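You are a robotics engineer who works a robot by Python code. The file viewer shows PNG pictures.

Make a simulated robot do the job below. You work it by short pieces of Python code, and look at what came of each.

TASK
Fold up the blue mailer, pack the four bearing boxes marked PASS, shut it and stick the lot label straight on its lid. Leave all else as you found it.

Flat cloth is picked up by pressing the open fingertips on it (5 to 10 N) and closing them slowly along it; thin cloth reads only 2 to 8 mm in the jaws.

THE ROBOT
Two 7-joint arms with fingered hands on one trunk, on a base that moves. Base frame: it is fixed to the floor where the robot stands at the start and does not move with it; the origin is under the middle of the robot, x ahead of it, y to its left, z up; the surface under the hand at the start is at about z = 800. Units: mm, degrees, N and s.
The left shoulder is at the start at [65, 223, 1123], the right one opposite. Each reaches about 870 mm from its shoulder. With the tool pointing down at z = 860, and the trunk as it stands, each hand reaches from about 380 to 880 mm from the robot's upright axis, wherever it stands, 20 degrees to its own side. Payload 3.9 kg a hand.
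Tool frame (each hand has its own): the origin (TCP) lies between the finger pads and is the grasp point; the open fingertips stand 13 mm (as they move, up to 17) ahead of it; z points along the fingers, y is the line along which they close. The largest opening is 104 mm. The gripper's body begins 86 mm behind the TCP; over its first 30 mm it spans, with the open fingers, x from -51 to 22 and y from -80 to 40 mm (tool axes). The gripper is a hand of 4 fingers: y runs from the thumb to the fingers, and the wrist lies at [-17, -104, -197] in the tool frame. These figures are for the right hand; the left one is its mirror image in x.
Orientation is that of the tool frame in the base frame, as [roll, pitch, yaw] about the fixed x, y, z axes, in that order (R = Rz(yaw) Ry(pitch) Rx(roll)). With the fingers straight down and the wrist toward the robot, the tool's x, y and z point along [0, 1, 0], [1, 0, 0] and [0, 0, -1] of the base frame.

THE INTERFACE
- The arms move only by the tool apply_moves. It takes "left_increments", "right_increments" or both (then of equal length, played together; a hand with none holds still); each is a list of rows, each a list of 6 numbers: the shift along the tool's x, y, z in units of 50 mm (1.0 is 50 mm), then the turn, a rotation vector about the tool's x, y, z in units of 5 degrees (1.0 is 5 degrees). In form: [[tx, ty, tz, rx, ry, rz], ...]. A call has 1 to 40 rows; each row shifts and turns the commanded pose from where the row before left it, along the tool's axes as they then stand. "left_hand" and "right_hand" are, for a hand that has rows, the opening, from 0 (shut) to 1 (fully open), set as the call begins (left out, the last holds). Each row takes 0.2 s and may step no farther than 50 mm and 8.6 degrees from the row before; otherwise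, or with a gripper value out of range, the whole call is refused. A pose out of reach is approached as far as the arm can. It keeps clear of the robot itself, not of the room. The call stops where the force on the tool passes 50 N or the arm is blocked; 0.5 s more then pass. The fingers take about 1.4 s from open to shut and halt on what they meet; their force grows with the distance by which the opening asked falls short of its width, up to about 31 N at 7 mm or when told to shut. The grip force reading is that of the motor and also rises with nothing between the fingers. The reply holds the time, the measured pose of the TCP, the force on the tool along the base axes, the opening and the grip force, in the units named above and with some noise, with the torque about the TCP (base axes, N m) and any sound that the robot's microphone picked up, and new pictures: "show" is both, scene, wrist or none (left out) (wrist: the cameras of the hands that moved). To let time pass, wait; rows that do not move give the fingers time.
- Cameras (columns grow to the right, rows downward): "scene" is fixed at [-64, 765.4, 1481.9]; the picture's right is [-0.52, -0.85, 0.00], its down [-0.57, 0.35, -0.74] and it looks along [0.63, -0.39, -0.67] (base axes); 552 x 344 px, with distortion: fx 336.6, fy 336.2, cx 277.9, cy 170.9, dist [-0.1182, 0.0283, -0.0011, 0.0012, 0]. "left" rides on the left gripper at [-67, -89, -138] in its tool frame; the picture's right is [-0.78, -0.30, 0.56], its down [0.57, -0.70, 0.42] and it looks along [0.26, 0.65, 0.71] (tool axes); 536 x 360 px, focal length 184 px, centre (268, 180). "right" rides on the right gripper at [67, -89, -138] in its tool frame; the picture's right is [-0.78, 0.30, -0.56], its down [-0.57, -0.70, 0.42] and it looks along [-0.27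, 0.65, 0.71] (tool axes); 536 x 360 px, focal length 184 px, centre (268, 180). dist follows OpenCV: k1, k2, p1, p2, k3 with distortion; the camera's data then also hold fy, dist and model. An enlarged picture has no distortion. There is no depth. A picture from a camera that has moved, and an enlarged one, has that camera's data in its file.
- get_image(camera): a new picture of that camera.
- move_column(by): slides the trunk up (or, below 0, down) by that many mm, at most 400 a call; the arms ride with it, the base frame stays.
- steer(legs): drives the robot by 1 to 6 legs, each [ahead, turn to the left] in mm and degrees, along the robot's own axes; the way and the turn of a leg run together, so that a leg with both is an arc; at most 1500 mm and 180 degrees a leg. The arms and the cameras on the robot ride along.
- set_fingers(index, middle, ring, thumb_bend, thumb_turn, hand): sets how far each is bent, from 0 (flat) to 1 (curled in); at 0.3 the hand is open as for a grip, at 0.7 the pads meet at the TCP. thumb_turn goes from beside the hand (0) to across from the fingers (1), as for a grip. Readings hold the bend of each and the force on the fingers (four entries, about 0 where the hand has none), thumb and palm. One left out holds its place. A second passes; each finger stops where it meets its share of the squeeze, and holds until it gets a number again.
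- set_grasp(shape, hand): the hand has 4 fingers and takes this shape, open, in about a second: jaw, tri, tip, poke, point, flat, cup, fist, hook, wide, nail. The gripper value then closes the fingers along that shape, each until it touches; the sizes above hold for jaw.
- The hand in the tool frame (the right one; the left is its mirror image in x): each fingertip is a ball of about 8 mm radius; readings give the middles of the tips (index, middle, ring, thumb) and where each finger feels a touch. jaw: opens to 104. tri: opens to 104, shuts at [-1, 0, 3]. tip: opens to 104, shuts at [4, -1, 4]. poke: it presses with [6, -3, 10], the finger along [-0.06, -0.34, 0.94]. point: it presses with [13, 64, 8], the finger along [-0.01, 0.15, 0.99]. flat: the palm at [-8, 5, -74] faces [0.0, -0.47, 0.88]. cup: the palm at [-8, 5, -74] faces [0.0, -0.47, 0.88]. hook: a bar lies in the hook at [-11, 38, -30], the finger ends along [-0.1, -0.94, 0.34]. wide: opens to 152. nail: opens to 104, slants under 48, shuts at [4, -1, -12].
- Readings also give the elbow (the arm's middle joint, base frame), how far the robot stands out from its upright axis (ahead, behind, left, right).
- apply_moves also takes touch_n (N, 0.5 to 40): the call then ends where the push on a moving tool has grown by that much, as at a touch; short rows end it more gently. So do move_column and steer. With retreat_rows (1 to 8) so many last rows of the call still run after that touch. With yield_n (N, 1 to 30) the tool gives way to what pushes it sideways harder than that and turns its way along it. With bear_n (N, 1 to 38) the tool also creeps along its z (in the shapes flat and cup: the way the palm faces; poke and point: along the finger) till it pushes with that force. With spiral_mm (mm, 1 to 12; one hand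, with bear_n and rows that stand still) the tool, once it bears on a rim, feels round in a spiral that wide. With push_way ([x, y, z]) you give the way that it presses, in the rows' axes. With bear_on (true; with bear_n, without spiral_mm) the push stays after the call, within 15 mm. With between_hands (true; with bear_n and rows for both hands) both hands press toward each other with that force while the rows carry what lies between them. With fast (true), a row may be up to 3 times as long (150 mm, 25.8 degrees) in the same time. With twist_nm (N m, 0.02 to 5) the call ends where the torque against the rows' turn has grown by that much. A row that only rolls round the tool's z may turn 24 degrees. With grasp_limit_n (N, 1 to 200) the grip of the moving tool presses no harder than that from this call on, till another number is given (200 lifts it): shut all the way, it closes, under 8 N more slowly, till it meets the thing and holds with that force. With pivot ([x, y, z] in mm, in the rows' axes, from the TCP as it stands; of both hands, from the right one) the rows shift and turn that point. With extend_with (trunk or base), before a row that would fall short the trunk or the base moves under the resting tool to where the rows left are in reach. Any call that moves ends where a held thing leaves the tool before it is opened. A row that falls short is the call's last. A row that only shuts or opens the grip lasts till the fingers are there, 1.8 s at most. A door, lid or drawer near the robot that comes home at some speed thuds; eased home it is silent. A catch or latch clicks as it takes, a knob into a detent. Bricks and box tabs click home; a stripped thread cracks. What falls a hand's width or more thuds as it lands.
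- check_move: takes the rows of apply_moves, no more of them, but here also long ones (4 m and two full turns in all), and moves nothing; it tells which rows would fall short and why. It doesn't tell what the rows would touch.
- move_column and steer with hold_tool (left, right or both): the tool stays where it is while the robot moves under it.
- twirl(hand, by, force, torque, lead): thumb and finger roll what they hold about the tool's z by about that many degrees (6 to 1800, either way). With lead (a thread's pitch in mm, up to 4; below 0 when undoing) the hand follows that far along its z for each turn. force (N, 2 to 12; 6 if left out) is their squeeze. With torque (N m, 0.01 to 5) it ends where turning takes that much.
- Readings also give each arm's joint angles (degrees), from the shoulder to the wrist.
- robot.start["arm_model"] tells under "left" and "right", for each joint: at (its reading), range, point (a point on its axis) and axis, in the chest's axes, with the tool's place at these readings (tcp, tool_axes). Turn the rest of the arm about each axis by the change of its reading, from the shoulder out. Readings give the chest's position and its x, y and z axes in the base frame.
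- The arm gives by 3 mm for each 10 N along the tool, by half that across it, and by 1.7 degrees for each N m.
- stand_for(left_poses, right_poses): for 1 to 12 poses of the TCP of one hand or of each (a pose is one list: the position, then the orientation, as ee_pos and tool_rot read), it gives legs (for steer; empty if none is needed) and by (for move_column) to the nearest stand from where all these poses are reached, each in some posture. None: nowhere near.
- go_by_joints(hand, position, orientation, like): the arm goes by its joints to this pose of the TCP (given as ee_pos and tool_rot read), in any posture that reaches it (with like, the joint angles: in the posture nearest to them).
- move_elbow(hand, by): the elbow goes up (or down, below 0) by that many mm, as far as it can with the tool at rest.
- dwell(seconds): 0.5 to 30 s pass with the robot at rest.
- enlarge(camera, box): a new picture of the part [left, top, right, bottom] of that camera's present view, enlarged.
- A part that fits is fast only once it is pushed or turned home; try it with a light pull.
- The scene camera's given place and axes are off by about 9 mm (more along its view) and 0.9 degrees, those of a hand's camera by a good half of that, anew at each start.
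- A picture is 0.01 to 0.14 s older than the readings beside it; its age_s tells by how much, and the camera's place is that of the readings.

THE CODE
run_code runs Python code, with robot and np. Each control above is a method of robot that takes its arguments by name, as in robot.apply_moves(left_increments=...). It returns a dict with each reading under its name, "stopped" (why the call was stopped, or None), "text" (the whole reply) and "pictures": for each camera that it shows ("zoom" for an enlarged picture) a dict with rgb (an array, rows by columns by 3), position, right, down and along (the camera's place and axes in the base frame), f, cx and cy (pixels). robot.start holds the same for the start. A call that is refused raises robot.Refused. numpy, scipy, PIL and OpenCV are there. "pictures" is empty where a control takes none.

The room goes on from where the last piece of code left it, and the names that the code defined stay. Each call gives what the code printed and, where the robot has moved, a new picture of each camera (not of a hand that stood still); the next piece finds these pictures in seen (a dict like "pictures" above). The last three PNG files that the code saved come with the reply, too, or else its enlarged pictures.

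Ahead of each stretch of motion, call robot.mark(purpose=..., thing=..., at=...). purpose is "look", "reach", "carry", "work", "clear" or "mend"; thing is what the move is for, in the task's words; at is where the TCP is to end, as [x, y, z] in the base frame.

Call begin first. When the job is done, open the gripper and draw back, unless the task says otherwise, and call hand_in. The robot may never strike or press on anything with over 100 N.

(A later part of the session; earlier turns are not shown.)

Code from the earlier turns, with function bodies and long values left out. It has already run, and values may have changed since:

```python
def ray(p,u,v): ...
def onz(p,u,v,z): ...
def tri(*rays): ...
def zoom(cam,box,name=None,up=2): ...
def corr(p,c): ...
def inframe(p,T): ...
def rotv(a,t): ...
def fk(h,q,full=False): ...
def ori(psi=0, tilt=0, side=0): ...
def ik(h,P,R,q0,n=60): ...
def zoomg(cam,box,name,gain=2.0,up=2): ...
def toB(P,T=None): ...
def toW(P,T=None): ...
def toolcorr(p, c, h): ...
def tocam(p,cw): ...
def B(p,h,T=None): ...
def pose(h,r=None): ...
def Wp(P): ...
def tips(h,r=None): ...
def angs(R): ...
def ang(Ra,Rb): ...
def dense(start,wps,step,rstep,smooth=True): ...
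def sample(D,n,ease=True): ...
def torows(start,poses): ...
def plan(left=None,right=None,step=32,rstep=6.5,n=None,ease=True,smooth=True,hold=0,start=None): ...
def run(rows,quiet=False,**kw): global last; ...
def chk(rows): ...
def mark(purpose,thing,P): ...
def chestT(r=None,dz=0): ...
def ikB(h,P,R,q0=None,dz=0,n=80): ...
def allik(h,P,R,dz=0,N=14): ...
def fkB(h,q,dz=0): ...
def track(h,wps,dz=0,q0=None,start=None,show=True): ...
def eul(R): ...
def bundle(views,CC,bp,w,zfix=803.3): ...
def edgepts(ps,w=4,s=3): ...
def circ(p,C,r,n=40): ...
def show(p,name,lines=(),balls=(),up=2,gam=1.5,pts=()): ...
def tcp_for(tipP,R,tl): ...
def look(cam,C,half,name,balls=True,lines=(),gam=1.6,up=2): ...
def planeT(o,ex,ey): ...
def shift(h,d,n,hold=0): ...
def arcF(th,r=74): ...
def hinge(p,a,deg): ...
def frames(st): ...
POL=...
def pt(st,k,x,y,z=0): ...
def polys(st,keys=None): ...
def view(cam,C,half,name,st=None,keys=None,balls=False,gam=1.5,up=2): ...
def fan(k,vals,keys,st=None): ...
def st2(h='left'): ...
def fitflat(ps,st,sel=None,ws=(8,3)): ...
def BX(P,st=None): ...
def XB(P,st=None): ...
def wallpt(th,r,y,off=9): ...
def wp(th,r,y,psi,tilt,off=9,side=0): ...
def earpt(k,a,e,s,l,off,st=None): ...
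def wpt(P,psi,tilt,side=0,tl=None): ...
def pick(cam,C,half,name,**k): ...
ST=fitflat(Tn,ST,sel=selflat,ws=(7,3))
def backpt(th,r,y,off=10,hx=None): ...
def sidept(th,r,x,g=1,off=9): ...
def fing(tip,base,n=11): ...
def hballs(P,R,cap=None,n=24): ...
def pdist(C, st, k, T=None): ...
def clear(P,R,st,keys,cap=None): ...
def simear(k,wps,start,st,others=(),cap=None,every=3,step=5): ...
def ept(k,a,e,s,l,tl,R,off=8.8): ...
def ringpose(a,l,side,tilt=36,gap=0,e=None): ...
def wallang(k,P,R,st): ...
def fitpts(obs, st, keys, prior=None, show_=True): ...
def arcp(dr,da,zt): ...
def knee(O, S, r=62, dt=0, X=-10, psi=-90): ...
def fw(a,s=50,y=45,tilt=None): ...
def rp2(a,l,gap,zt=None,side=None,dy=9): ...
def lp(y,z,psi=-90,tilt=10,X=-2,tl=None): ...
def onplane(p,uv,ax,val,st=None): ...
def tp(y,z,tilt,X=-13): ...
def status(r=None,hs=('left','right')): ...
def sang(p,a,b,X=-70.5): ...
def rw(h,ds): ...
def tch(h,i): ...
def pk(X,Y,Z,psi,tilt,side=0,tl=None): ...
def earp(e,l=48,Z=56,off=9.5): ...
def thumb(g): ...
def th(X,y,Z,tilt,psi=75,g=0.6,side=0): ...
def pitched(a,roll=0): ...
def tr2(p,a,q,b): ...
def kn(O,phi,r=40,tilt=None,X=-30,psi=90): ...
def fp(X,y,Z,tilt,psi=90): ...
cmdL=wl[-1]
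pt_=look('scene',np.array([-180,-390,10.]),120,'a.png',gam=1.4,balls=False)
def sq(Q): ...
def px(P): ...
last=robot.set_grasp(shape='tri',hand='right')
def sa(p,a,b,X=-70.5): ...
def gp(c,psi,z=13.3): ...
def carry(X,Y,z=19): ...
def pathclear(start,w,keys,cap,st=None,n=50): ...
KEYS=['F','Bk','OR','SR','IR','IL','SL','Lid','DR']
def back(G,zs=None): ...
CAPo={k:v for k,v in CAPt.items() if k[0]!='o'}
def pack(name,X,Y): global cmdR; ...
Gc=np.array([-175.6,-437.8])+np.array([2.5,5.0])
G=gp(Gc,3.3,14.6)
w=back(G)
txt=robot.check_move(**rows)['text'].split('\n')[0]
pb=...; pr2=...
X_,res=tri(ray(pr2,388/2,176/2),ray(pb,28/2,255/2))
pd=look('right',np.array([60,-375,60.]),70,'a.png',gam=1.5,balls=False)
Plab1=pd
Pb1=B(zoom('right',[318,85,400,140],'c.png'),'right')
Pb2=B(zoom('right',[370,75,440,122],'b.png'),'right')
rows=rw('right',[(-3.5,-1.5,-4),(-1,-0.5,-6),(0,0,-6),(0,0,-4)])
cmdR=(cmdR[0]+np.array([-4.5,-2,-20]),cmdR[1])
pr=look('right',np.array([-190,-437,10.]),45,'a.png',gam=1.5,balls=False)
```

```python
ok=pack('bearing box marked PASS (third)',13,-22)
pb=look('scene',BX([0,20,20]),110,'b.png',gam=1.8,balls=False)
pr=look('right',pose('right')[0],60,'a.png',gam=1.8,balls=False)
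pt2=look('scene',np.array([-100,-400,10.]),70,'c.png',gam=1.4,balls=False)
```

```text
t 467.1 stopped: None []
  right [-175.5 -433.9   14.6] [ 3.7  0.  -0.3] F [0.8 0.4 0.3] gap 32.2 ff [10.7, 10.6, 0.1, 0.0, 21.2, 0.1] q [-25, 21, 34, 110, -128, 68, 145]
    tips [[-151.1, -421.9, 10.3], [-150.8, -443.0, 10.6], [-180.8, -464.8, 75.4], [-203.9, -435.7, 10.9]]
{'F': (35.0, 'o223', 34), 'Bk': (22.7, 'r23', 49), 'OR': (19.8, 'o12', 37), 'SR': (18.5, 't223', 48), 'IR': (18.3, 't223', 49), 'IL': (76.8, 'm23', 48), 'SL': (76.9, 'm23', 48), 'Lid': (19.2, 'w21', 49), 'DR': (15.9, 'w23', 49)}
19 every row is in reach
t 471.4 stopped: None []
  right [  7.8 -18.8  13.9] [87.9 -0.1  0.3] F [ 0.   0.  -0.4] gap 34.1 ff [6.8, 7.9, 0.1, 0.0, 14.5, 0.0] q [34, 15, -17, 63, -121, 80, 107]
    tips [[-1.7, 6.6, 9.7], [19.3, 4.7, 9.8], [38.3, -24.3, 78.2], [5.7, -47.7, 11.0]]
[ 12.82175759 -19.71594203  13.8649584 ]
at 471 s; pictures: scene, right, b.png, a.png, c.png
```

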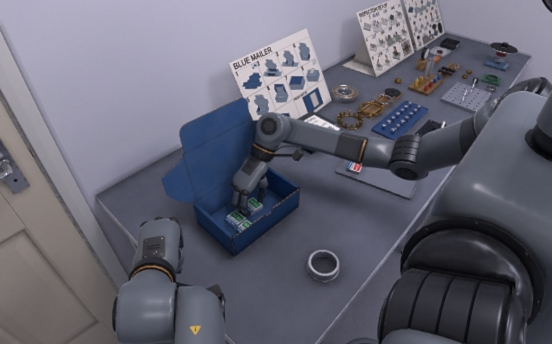

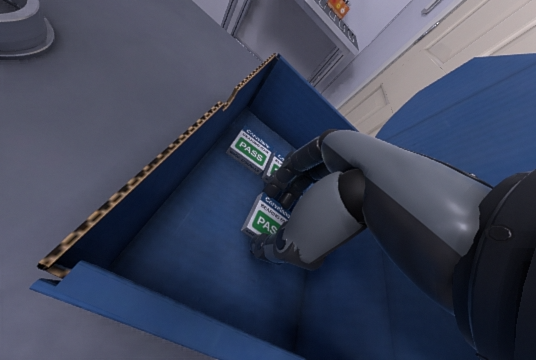

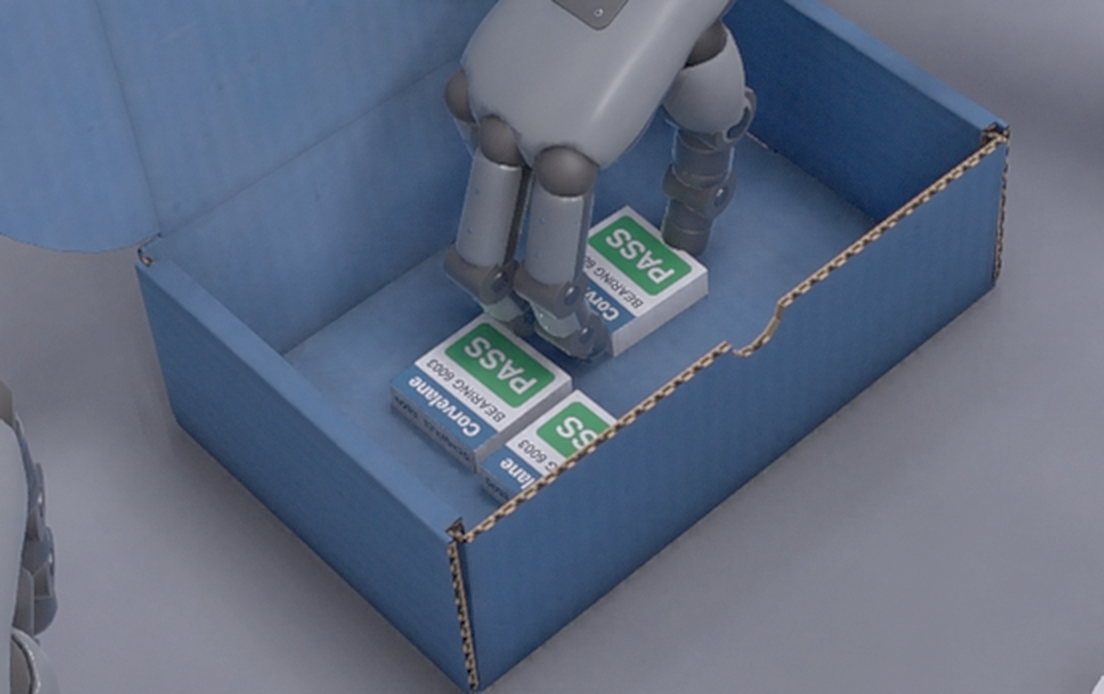

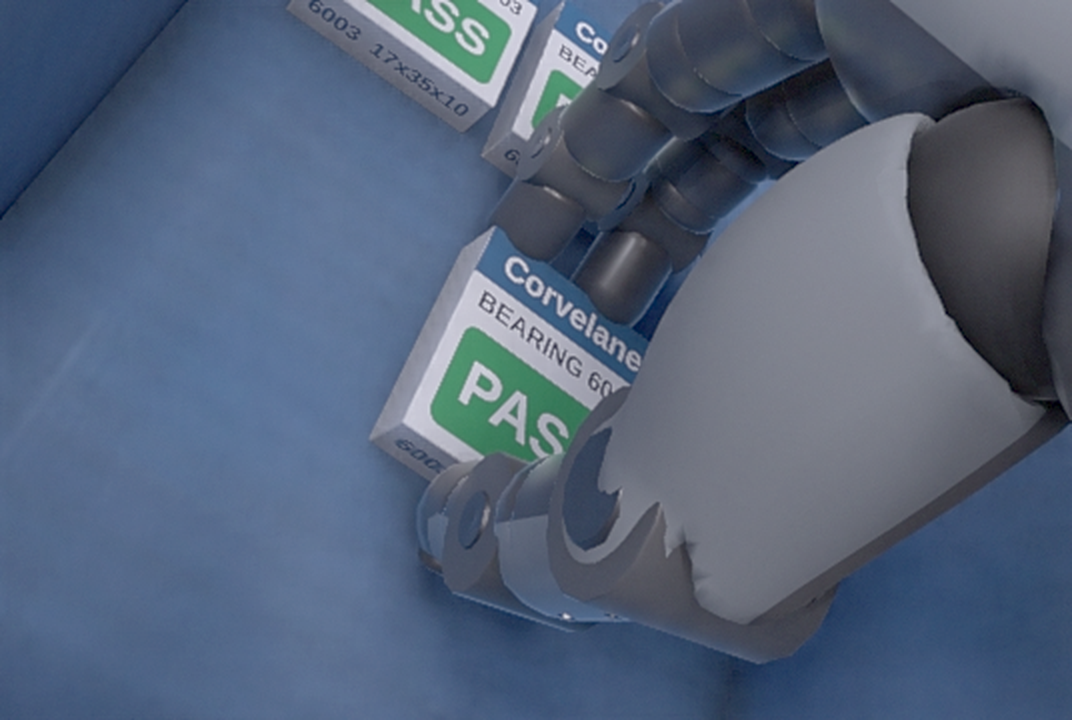

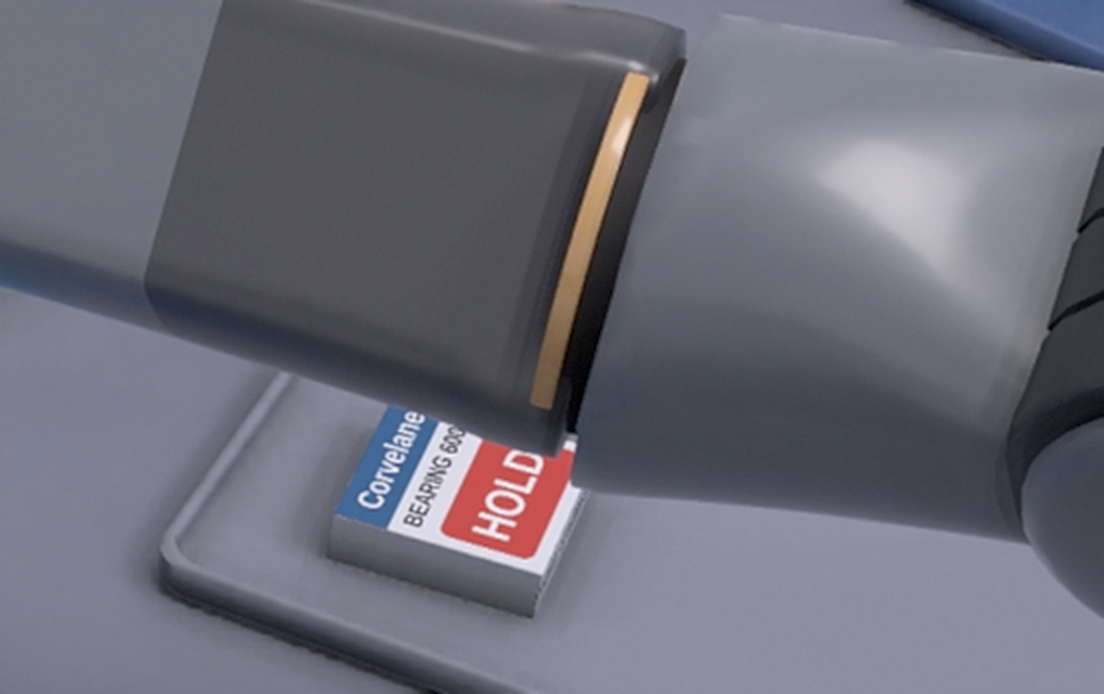

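```python
psiA=117.5; u=np.array([np.cos(np.radians(psiA)),np.sin(np.radians(psiA))]); v=np.array([-u[1],u[0]])
Gc=np.array([-90.5,-418.5])+u*3.0+v*3.5; G=gp(Gc,psiA,14.8); w=back(G); print(G[0])
print(pathclear(pose('right'),w,KEYS,CAPo))
rows=plan(right=w[:-1],start={'right':cmdR},step=38,rstep=7.5); rows['right_increments']=[[0.]*6]+rows['right_increments']
txt=robot.check_move(**rows)['text'].split('\n')[0]; print(len(rows['right_increments']),txt)
print([np.round(onz(pr2,a/2,b/2,6),1).tolist() for a,b in [(300,45),(450,140),(585,228)]])
if 'every row' in txt:
    mark('reach','bearing box marked PASS (fourth)',G[0])
    run(rows,right_hand=0.48); cmdR=w[-2]
    pr=look('right',np.array([-88,-432,10.]),50,'a.png',gam=1.5,balls=True)
    pb=look('scene',np.array([-90,-425,20.]),60,'b.png',gam=1.5,balls=False)
    pb2=look('scene',BX([0,20,20]),110,'c.png',gam=1.8,balls=False)
```

```text
[ -95.87679459 -417.91683626   14.8       ]
{'F': (43.5, 'i0', 19), 'Bk': (24.3, 'r23', 0), 'OR': (19.5, 't0', 12), 'SR': (18.9, 't0', 11), 'IR': (18.9, 't0', 11), 'IL': (74.4, 'm23', 0), 'SL': (74.6, 'm23', 0), 'Lid': (18.7, 'w22', 0), 'DR': (17.5, 'w22', 0)}
16 every row is in reach
[[-64.3, -367.7, 6.0], [-57.7, -396.2, 6.0], [-51.9, -424.1, 6.0]]
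t 475.9 stopped: None []
  right [ -92.2 -415.9   31.9] [117.9   0.1   0.1] F [ 0.1  0.1 -0.6] gap 50.5 ff [0.0, 0.0, 0.0, 0.1, 0.1, 0.0] q [23, 58, -19, 56, -89, 104, 49]
    tips [[-116.2, -391.1, 27.8], [-98.0, -380.8, 27.6], [-62.6, -407.8, 86.0], [-76.7, -445.7, 29.0]]
at 476 s; pictures: scene, right, a.png, b.png, c.png
```

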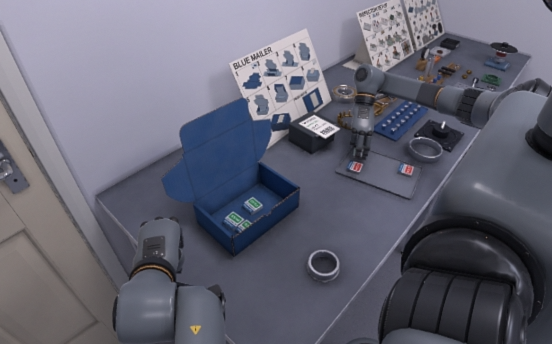

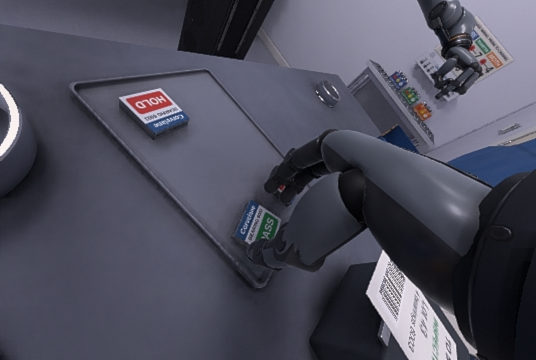

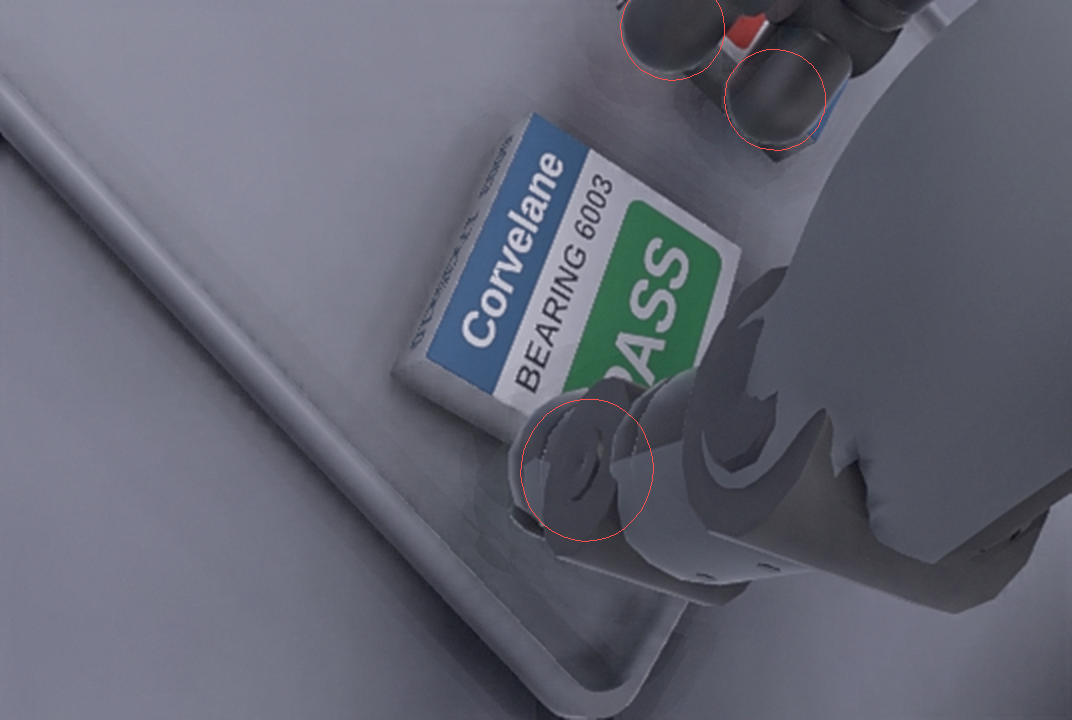

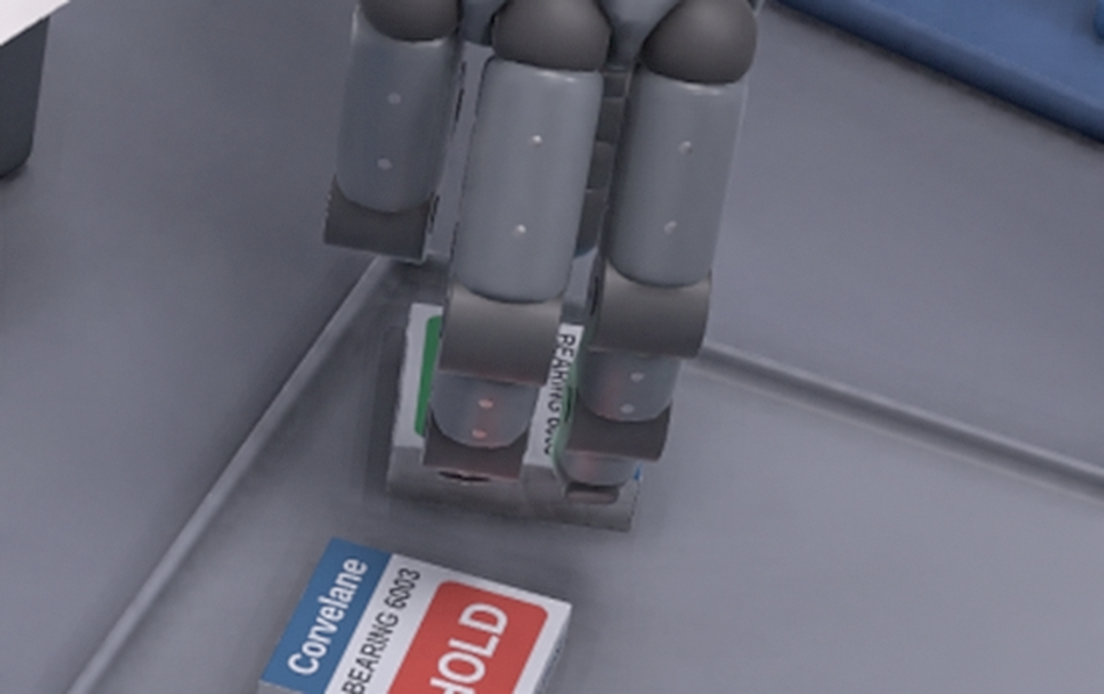

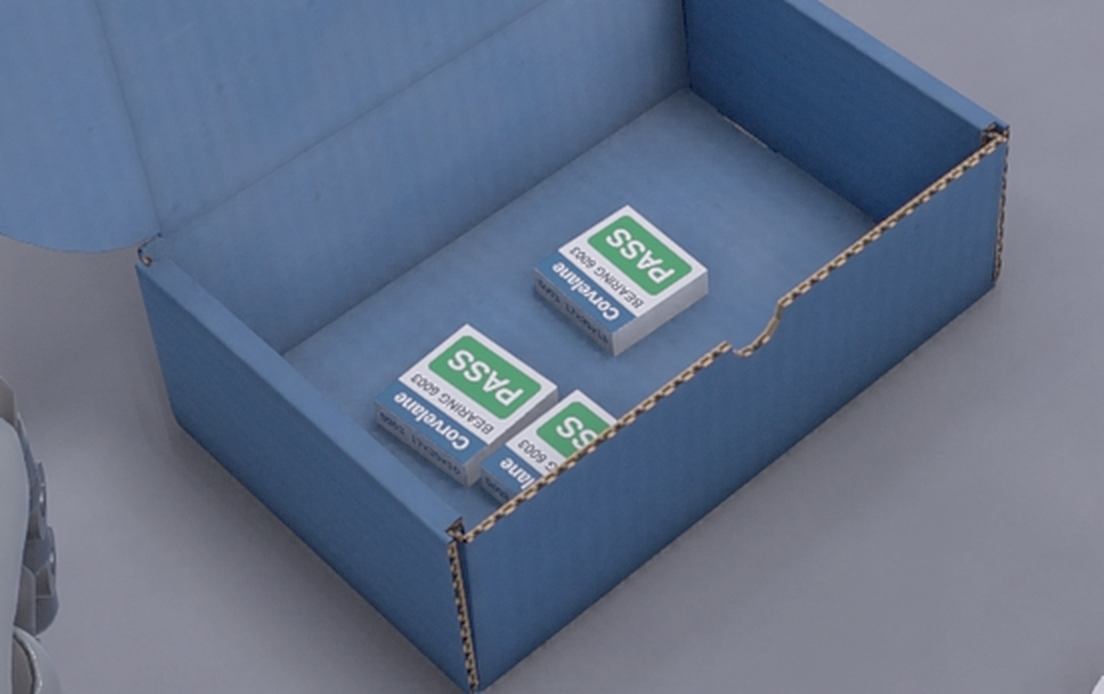

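```python
cs=[onz(pr,a/2,b/2,14.3) for a,b in [(535,112),(742,247),(425,355)]]; print(np.round(cs,1))
rim=[onz(pr,a/2,b/2,6) for a,b in [(15,108),(300,405),(545,675)]]; print(np.round(rim,1))
ex=cs[1]-cs[0]; ex/=np.linalg.norm(ex); ey=np.array([-ex[1],ex[0],0]); cA=(cs[1]+cs[2])/2; print('centre',cA,np.degrees(np.arctan2(ex[1],ex[0])))
T=tips('right'); print([(round((t-cA)@ex,1),round((t-cA)@ey,1)) for t in T])
rd=rim[2]-rim[0]; rd/=np.linalg.norm(rd); rn=np.array([-rd[1],rd[0],0]); print('thumb to rim centre line',(T[3]-rim[0])@rn)
h1=onz(pt_,389/2,293/2,14.3),onz(pt_,277/2,263/2,14.3); print(h1)
```

```text
[[-117.2 -411.7   14.3]
 [ -81.5 -392.3   14.3]
 [ -98.2 -447.9   14.3]]
[[-152.4 -471.7    6. ]
 [-102.1 -461.5    6. ]
 [ -55.8 -453.5    6. ]]
centre [ -89.85495609 -420.0594056    14.3       ] 28.47711488690489
[(np.float64(-9.4), np.float64(38.1)), (np.float64(11.5), np.float64(38.4)), (np.float64(29.8), np.float64(-2.2)), (np.float64(-0.7), np.float64(-28.8))]
thumb to rim centre line 11.524525647136546
(array([-126.46253173, -374.05207733,   14.3       ]), array([ -87.24363832, -361.25594521,   14.3       ]))
at 476 s; pictures: none, as the robot has not moved
```

```python
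d=-1.5*ey
rows=rw('right',[(d[0],d[1],-5),(0,0,-5),(0,0,-4),(0,0,-3.6)])
run(rows,touch_n=2.5)
T=tips('right'); print([(round((t-cA)@ex,1),round((t-cA)@ey,1)) for t in T],(T[3]-rim[0])@rn,last.get('right_touch'))
pr=look('right',np.array([-88,-432,10.]),45,'a.png',gam=1.5,balls=False)
```

```text
t 477.0 stopped: None []
  right [ -91.8 -419.1   17.4] [117.9   0.    0.1] F [-0.   0.6  0.5] gap 50.5 ff [0.0, 0.0, 0.0, 0.1, 0.1, 0.0] q [24, 57, -20, 53, -90, 103, 48]
    tips [[-115.8, -394.3, 13.3], [-97.6, -384.0, 13.0], [-62.2, -410.9, 71.5], [-76.3, -448.9, 14.6]]
[(np.float64(-10.5), np.float64(35.1)), (np.float64(10.4), np.float64(35.3)), (np.float64(28.7), np.float64(-5.2)), (np.float64(-1.8), np.float64(-31.8))] 8.304086874550112 None
at 477 s; pictures: scene, right, a.png
```

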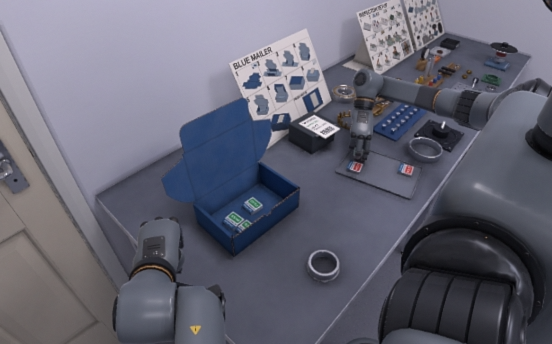

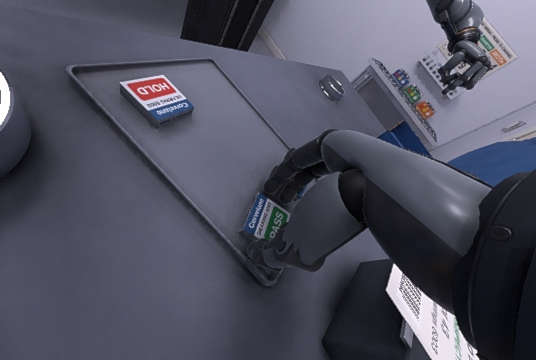

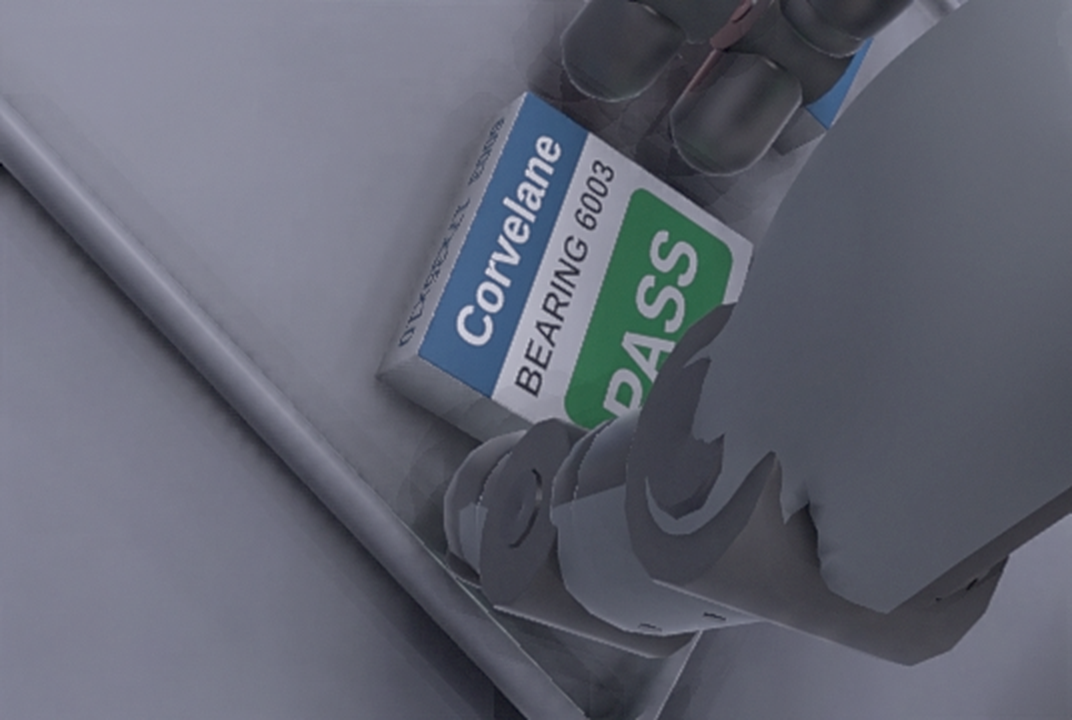

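```python
d2=1.6*ey+np.array([0,0,-2.9])
run(rw('right',[d2])); cmdR=(cmdR[0]+np.array([d[0],d[1],-17.6])+d2,cmdR[1])
ok=pack('bearing box marked PASS (fourth)',-34,-26)
pb=look('scene',BX([0,20,20]),110,'b.png',gam=1.8,balls=False)
pr=look('right',pose('right')[0],70,'a.png',gam=1.8,balls=False)
```

```text
t 477.6 stopped: None []
  right [ -91.5 -417.8   13.9] [117.9   0.    0.1] F [ 0.1 -0.  -0.2] gap 50.5 ff [0.1, 0.1, 0.1, 0.0, 0.1, 0.0] q [24, 57, -20, 53, -90, 102, 48]
    tips [[-115.5, -392.9, 9.8], [-97.2, -382.7, 9.5], [-61.9, -409.6, 68.0], [-75.9, -447.6, 11.1]]
t 479.1 stopped: None []
  right [ -91.5 -417.8   13.9] [117.9   0.    0.1] F [ 0.1  0.4 -0.1] gap 33.4 ff [10.7, 10.8, 0.1, 0.0, 21.7, 0.0] q [24, 57, -20, 53, -90, 102, 48]
    tips [[-111.6, -398.8, 9.3], [-93.7, -389.3, 9.7], [-61.5, -410.4, 73.1], [-79.3, -441.4, 10.4]]
{'F': (16.4, 'i23', 49), 'Bk': (69.4, 'r23', 49), 'OR': (20.0, 'o12', 34), 'SR': (14.3, 't223', 48), 'IR': (14.3, 't223', 48), 'IL': (80.8, 'm23', 48), 'SL': (80.9, 'm23', 47), 'Lid': (65.4, 'w23', 49), 'DR': (62.5, 'w23', 49)}
15 every row is in reach
t 482.6 stopped: None []
  right [-37.3 -21.2  13. ] [88.2 -0.2 -0.2] F [ 0.4 -0.6  2.1] gap 34.3 ff [7.8, 7.2, 0.0, 0.0, 15.5, 0.0] q [32, 29, -35, 76, -105, 70, 116]
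    tips [[-45.2, 4.0, 9.4], [-25.7, 3.2, 8.9], [-7.5, -26.8, 77.6], [-37.7, -49.3, 10.3]]
[-32.12833338 -23.90990448  12.9649584 ]
at 483 s; pictures: scene, right, b.png, a.png
```

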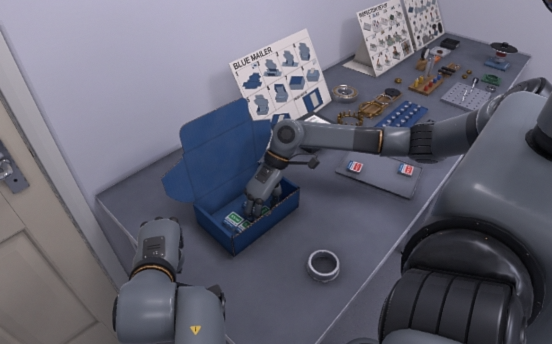

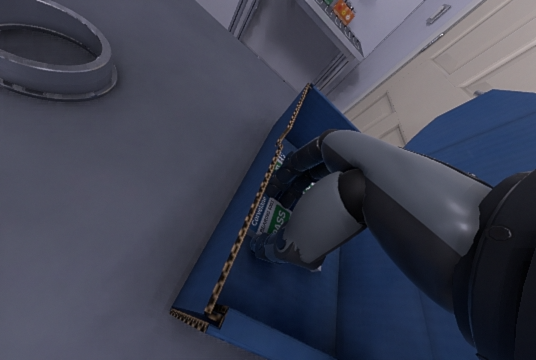

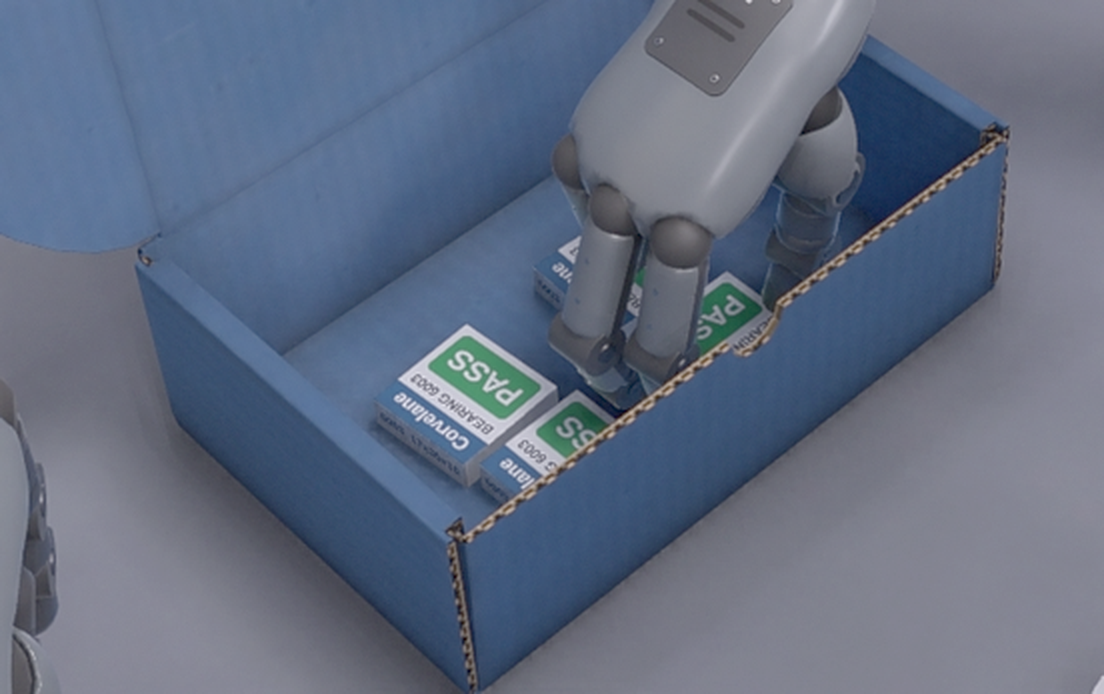

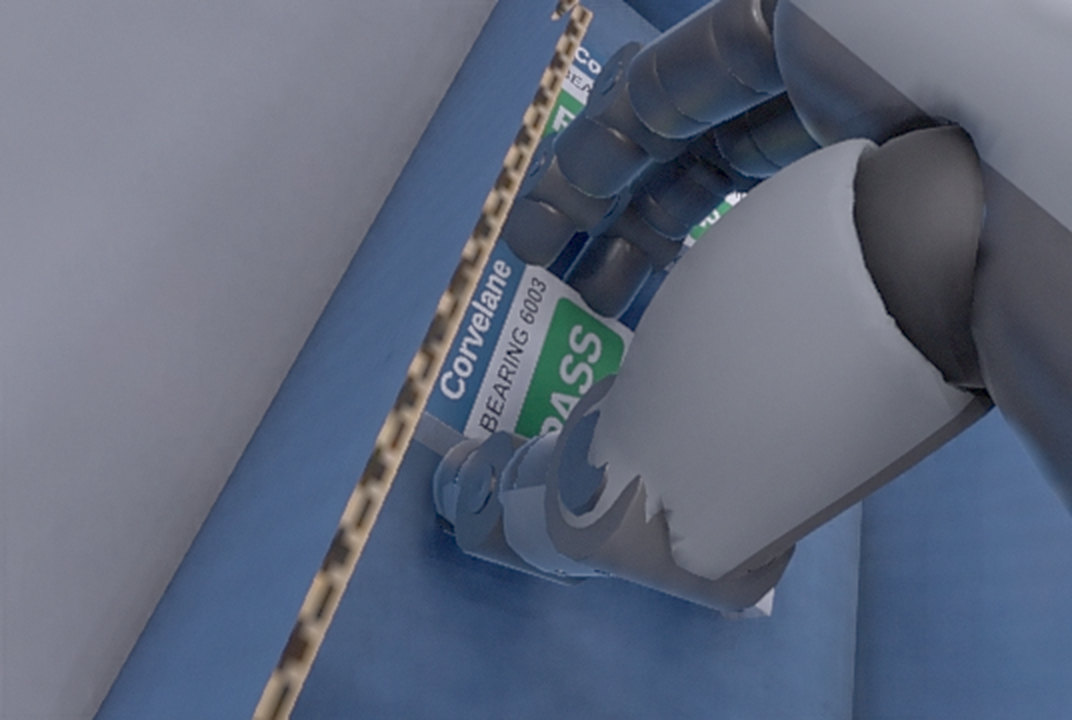

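```python
ps=view('scene',BX([85,30,170]),140,'a.png',gam=1.8,keys=['Bk','Lid','DL','DR','Tk'])
pl=view('left',BX([85,20,170]),170,'b.png',gam=1.8,keys=['Bk','Lid','DL','DR','Tk','F'])
```

```text
at 483 s; pictures: a.png, b.png
```

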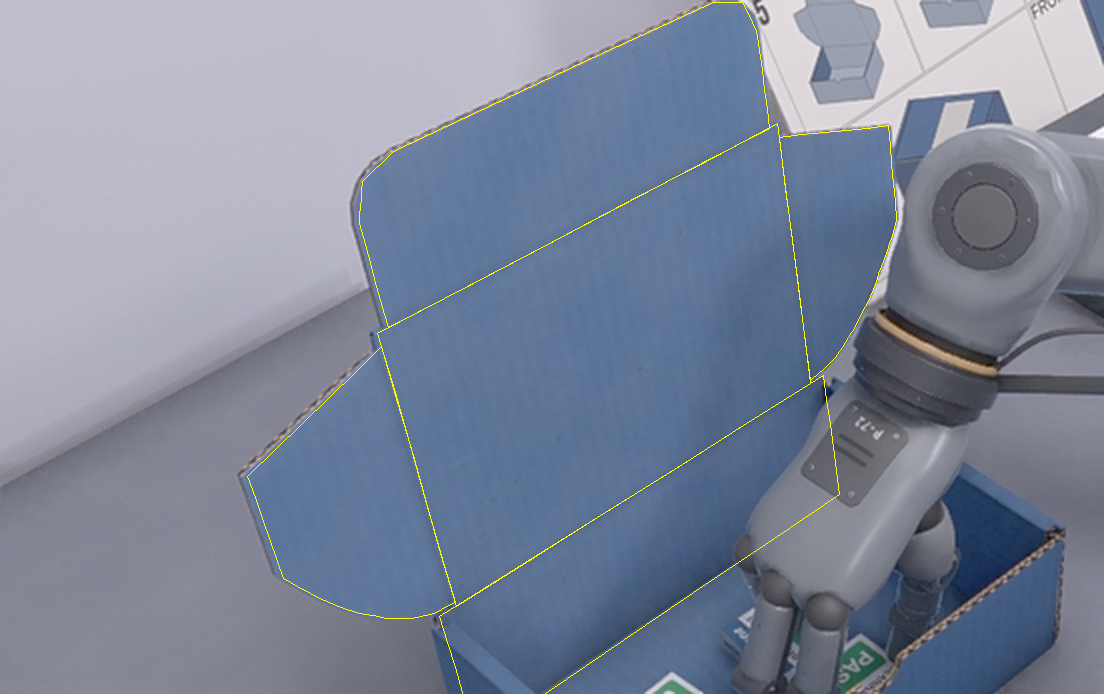

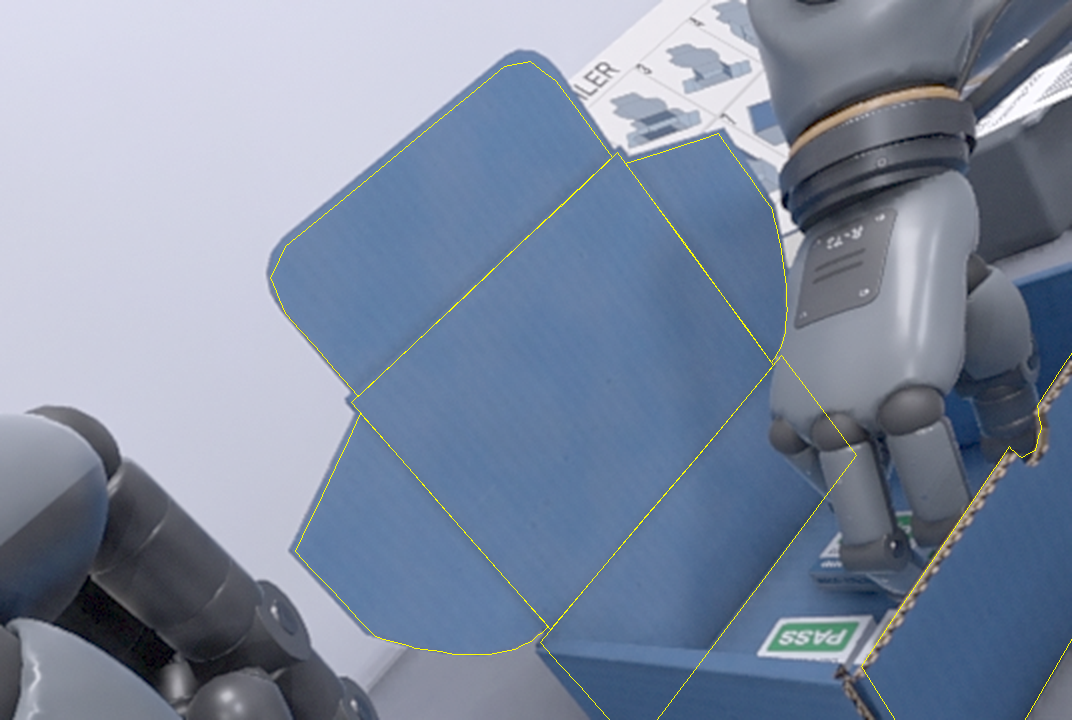

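```python
import inspect
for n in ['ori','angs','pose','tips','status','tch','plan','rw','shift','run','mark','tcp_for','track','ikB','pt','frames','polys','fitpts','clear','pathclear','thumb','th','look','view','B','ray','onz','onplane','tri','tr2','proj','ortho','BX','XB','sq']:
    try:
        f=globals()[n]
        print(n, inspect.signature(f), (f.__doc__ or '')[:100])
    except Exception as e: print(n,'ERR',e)
print(ST)
print(POL.keys() if isinstance(POL,dict) else type(POL))
print(status())
```

```text
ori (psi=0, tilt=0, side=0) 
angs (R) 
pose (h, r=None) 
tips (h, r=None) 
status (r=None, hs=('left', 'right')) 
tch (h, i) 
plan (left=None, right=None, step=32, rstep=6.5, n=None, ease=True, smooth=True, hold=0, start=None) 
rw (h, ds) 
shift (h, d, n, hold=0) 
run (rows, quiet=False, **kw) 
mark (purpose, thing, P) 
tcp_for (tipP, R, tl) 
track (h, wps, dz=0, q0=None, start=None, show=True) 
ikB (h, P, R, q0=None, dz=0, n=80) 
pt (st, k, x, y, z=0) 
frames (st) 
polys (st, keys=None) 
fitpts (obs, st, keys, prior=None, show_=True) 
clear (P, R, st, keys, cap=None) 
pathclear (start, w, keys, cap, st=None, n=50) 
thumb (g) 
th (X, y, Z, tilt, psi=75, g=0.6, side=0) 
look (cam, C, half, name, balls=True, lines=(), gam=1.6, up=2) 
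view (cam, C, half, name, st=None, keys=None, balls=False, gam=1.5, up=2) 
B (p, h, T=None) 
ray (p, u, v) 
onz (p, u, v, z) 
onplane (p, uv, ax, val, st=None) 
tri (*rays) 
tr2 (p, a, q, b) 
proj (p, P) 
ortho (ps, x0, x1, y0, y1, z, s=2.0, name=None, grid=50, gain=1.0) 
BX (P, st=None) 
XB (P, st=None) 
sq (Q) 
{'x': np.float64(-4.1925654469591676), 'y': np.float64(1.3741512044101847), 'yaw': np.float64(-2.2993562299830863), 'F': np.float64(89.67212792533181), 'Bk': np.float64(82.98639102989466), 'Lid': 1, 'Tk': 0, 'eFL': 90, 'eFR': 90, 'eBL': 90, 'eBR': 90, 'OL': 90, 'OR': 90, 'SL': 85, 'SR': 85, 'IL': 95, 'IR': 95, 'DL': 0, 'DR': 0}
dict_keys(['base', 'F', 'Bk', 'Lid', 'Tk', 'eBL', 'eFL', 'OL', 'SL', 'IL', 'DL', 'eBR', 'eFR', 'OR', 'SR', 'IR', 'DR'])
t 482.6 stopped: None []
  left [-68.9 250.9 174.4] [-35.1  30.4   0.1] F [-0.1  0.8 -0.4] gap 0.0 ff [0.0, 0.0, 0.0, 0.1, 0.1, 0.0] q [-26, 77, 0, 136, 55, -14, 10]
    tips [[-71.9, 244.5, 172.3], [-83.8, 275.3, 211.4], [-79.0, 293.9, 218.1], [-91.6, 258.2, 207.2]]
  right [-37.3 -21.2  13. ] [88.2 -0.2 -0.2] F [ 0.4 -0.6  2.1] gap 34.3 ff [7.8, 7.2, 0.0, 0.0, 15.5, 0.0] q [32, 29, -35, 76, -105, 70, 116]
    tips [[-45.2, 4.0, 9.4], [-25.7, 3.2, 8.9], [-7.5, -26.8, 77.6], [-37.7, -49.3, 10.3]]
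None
at 483 s; pictures: none, as the robot has not moved
```

```python
import dis
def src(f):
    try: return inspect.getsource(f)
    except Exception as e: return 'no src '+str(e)
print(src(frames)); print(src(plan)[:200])
for k in ['base','F','Bk','Lid','Tk','DL','DR','OL','OR']:
    print(k, np.round(np.array(POL[k]),1).tolist())
print(ori(0,0).round(2), ori(88,0).round(2), ori(0,30).round(2), sep='\n')
print(cmdR, cmdL)
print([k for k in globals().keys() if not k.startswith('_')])
```

```text
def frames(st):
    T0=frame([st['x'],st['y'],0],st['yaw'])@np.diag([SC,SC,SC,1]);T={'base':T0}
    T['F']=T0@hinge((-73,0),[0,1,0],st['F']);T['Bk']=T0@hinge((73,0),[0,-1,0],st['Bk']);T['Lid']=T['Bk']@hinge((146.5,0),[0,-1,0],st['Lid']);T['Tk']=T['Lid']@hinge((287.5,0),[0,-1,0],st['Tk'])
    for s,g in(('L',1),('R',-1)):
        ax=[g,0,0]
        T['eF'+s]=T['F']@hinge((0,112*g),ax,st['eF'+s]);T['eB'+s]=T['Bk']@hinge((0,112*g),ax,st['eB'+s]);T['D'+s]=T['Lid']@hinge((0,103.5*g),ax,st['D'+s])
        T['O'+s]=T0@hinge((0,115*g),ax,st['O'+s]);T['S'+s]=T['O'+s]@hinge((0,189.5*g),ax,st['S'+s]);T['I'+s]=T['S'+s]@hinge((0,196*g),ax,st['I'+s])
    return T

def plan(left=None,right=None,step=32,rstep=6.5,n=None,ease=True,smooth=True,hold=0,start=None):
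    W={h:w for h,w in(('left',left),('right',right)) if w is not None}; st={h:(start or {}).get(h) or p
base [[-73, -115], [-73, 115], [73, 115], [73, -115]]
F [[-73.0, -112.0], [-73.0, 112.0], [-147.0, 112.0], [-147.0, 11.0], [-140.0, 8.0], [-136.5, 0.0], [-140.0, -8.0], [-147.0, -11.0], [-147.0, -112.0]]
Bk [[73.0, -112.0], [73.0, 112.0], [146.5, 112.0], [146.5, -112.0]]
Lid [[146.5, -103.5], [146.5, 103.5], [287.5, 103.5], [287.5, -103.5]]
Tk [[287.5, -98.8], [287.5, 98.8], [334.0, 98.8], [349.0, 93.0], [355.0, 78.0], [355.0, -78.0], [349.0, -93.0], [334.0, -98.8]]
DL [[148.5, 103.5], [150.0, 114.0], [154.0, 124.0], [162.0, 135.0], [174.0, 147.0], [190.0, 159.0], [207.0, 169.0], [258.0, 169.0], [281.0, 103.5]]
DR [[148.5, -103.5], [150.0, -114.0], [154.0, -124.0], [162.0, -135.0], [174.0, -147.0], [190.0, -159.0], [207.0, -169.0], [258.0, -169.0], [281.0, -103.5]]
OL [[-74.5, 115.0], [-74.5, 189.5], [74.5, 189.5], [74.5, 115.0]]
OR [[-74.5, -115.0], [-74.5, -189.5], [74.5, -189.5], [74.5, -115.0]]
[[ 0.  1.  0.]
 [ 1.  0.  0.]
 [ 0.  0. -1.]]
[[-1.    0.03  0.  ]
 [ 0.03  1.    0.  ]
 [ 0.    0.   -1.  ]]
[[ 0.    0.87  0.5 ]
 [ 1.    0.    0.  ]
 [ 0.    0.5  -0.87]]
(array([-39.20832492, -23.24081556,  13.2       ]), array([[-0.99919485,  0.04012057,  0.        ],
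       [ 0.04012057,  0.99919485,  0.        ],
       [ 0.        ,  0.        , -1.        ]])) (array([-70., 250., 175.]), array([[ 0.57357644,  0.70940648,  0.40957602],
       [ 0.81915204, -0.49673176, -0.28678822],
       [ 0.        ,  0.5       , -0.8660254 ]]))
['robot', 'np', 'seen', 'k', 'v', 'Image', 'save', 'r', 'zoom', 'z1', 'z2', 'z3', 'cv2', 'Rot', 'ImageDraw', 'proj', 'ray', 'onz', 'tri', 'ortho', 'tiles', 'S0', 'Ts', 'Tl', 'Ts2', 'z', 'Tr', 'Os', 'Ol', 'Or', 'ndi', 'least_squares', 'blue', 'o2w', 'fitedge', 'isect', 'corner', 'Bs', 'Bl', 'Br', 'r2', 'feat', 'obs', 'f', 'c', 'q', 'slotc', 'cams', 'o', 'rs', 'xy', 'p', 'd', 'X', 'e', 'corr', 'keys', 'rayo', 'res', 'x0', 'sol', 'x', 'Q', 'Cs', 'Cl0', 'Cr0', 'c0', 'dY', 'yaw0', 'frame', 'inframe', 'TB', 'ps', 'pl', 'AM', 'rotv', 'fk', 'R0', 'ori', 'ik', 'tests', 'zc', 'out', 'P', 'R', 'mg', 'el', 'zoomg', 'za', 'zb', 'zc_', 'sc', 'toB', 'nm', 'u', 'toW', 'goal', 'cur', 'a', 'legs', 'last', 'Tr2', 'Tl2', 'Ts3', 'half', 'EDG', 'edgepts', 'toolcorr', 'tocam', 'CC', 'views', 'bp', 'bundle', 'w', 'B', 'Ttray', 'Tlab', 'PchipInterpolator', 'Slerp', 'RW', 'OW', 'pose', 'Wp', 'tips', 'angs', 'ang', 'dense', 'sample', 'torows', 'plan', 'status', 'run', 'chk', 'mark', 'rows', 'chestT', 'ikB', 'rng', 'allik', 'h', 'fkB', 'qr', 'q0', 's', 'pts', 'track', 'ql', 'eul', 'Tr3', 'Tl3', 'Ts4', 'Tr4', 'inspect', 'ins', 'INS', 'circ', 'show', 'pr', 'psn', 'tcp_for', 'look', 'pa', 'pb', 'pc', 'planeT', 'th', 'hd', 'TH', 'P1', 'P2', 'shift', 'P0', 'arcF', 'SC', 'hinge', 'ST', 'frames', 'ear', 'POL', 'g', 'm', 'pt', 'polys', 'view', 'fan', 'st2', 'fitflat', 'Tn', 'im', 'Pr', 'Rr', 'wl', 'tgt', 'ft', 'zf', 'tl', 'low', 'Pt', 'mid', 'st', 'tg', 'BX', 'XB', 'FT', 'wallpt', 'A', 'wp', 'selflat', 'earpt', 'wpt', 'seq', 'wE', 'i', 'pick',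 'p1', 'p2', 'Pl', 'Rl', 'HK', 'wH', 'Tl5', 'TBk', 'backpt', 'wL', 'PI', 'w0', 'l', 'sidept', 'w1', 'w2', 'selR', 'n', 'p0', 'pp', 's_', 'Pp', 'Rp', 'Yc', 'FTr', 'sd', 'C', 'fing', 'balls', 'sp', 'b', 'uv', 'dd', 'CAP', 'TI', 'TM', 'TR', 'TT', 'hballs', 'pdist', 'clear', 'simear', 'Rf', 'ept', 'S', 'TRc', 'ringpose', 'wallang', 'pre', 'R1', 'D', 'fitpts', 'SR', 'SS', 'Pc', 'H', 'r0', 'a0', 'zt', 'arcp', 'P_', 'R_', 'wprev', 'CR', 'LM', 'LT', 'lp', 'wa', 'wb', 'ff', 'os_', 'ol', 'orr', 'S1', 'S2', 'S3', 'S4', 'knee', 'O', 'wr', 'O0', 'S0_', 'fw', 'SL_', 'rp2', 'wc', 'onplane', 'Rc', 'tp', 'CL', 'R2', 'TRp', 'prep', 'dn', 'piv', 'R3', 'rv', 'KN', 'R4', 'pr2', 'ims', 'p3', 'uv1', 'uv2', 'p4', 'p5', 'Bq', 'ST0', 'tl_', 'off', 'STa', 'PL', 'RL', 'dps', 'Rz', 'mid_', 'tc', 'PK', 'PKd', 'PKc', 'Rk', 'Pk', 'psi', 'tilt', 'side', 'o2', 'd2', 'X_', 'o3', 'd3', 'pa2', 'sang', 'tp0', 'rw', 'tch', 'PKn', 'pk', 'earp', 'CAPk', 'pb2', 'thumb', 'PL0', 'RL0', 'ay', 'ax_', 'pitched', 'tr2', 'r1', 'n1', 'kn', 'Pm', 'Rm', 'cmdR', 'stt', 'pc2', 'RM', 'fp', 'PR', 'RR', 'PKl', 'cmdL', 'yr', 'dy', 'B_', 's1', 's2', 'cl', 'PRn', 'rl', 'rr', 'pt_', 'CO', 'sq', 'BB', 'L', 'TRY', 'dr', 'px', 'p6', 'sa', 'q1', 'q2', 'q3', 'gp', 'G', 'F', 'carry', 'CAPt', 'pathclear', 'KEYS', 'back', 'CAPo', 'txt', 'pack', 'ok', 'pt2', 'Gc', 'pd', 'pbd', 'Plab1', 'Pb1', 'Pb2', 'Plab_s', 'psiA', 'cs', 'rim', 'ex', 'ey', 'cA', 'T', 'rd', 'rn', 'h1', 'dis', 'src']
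at 483 s; pictures: none, as the robot has not moved
```

```python
p=view('scene',np.array([100,0,60.]),260,'s1',st=ST)
p2=view('left',np.array([130,0,60.]),220,'s2',st=ST)
```

```text
Traceback (most recent call last):
  File "code209", line 1, in <module>
    p=view('scene',np.array([100,0,60.]),260,'s1',st=ST)
  File "code30", line 29, in view
    return look(cam,np.asarray(C,float),half,name,balls=balls,lines=polys(st or ST,keys),gam=gam,up=up)
  File "code25", line 11, in look
    if name: show(p,name,balls=[(t,8) for h in('left','right') for t in tips(h)] if balls else (),lines=lines,gam=gam,up=up)
             ~~~~^^^^^^^^^^^^^^^^^^^^^^^^^^^^^^^^^^^^^^^^^^^^^^^^^^^^^^^^^^^^^^^^^^^^^^^^^^^^^^^^^^^^^^^^^^^^^^^^^^^^^^^^^^^
  File "code24", line 13, in show
    im.save(name)
    ~~~~~~~^^^^^^
ValueError: unknown file extension:
at 483 s; pictures: 1360_zoom.png
```

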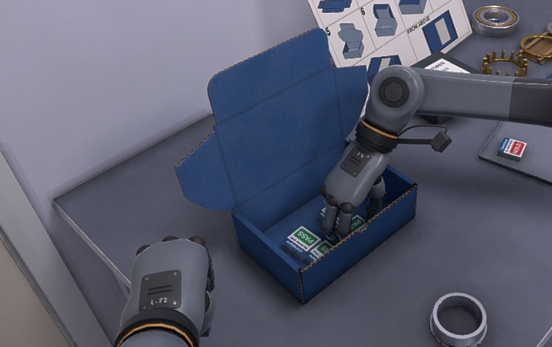

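```python
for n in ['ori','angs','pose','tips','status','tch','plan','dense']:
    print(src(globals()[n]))
show(Pb1,'b1.png'); show(Pb2,'b2.png'); show(Plab1,'b3.png')
```

```text
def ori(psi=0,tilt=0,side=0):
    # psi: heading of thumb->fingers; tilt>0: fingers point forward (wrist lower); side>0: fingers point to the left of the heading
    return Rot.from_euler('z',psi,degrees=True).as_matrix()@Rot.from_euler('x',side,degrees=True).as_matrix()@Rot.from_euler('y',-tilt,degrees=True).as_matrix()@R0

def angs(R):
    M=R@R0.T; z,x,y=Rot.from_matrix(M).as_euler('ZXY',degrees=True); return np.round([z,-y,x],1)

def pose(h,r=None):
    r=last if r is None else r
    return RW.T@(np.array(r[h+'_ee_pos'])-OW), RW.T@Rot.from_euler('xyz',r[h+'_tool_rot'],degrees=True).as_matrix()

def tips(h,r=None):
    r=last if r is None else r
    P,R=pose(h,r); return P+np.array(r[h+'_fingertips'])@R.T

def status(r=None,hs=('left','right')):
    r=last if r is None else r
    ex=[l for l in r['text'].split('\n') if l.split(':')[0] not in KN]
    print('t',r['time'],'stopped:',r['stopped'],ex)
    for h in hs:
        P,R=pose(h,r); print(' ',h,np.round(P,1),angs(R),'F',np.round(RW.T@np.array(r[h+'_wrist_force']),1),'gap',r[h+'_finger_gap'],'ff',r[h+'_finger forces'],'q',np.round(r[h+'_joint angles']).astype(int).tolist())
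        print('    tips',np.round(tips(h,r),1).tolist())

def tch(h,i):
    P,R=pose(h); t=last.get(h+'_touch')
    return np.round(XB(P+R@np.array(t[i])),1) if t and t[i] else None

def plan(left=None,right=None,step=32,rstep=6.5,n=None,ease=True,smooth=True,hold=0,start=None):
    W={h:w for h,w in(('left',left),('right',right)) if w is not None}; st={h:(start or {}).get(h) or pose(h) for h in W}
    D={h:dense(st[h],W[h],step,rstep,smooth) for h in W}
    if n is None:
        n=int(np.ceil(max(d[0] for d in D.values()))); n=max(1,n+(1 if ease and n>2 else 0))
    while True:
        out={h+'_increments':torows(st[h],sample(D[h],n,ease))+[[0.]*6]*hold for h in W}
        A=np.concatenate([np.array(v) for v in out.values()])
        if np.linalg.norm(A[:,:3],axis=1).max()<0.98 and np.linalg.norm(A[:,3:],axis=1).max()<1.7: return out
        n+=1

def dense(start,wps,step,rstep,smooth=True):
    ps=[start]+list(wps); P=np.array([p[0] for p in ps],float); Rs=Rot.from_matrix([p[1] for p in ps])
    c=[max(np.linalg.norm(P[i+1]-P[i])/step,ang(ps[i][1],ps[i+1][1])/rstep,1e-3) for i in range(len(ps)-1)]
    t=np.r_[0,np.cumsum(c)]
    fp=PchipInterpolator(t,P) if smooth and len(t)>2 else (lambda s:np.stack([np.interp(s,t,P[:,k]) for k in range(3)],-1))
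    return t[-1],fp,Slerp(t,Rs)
at 483 s; pictures: b1.png, b2.png, b3.png
```

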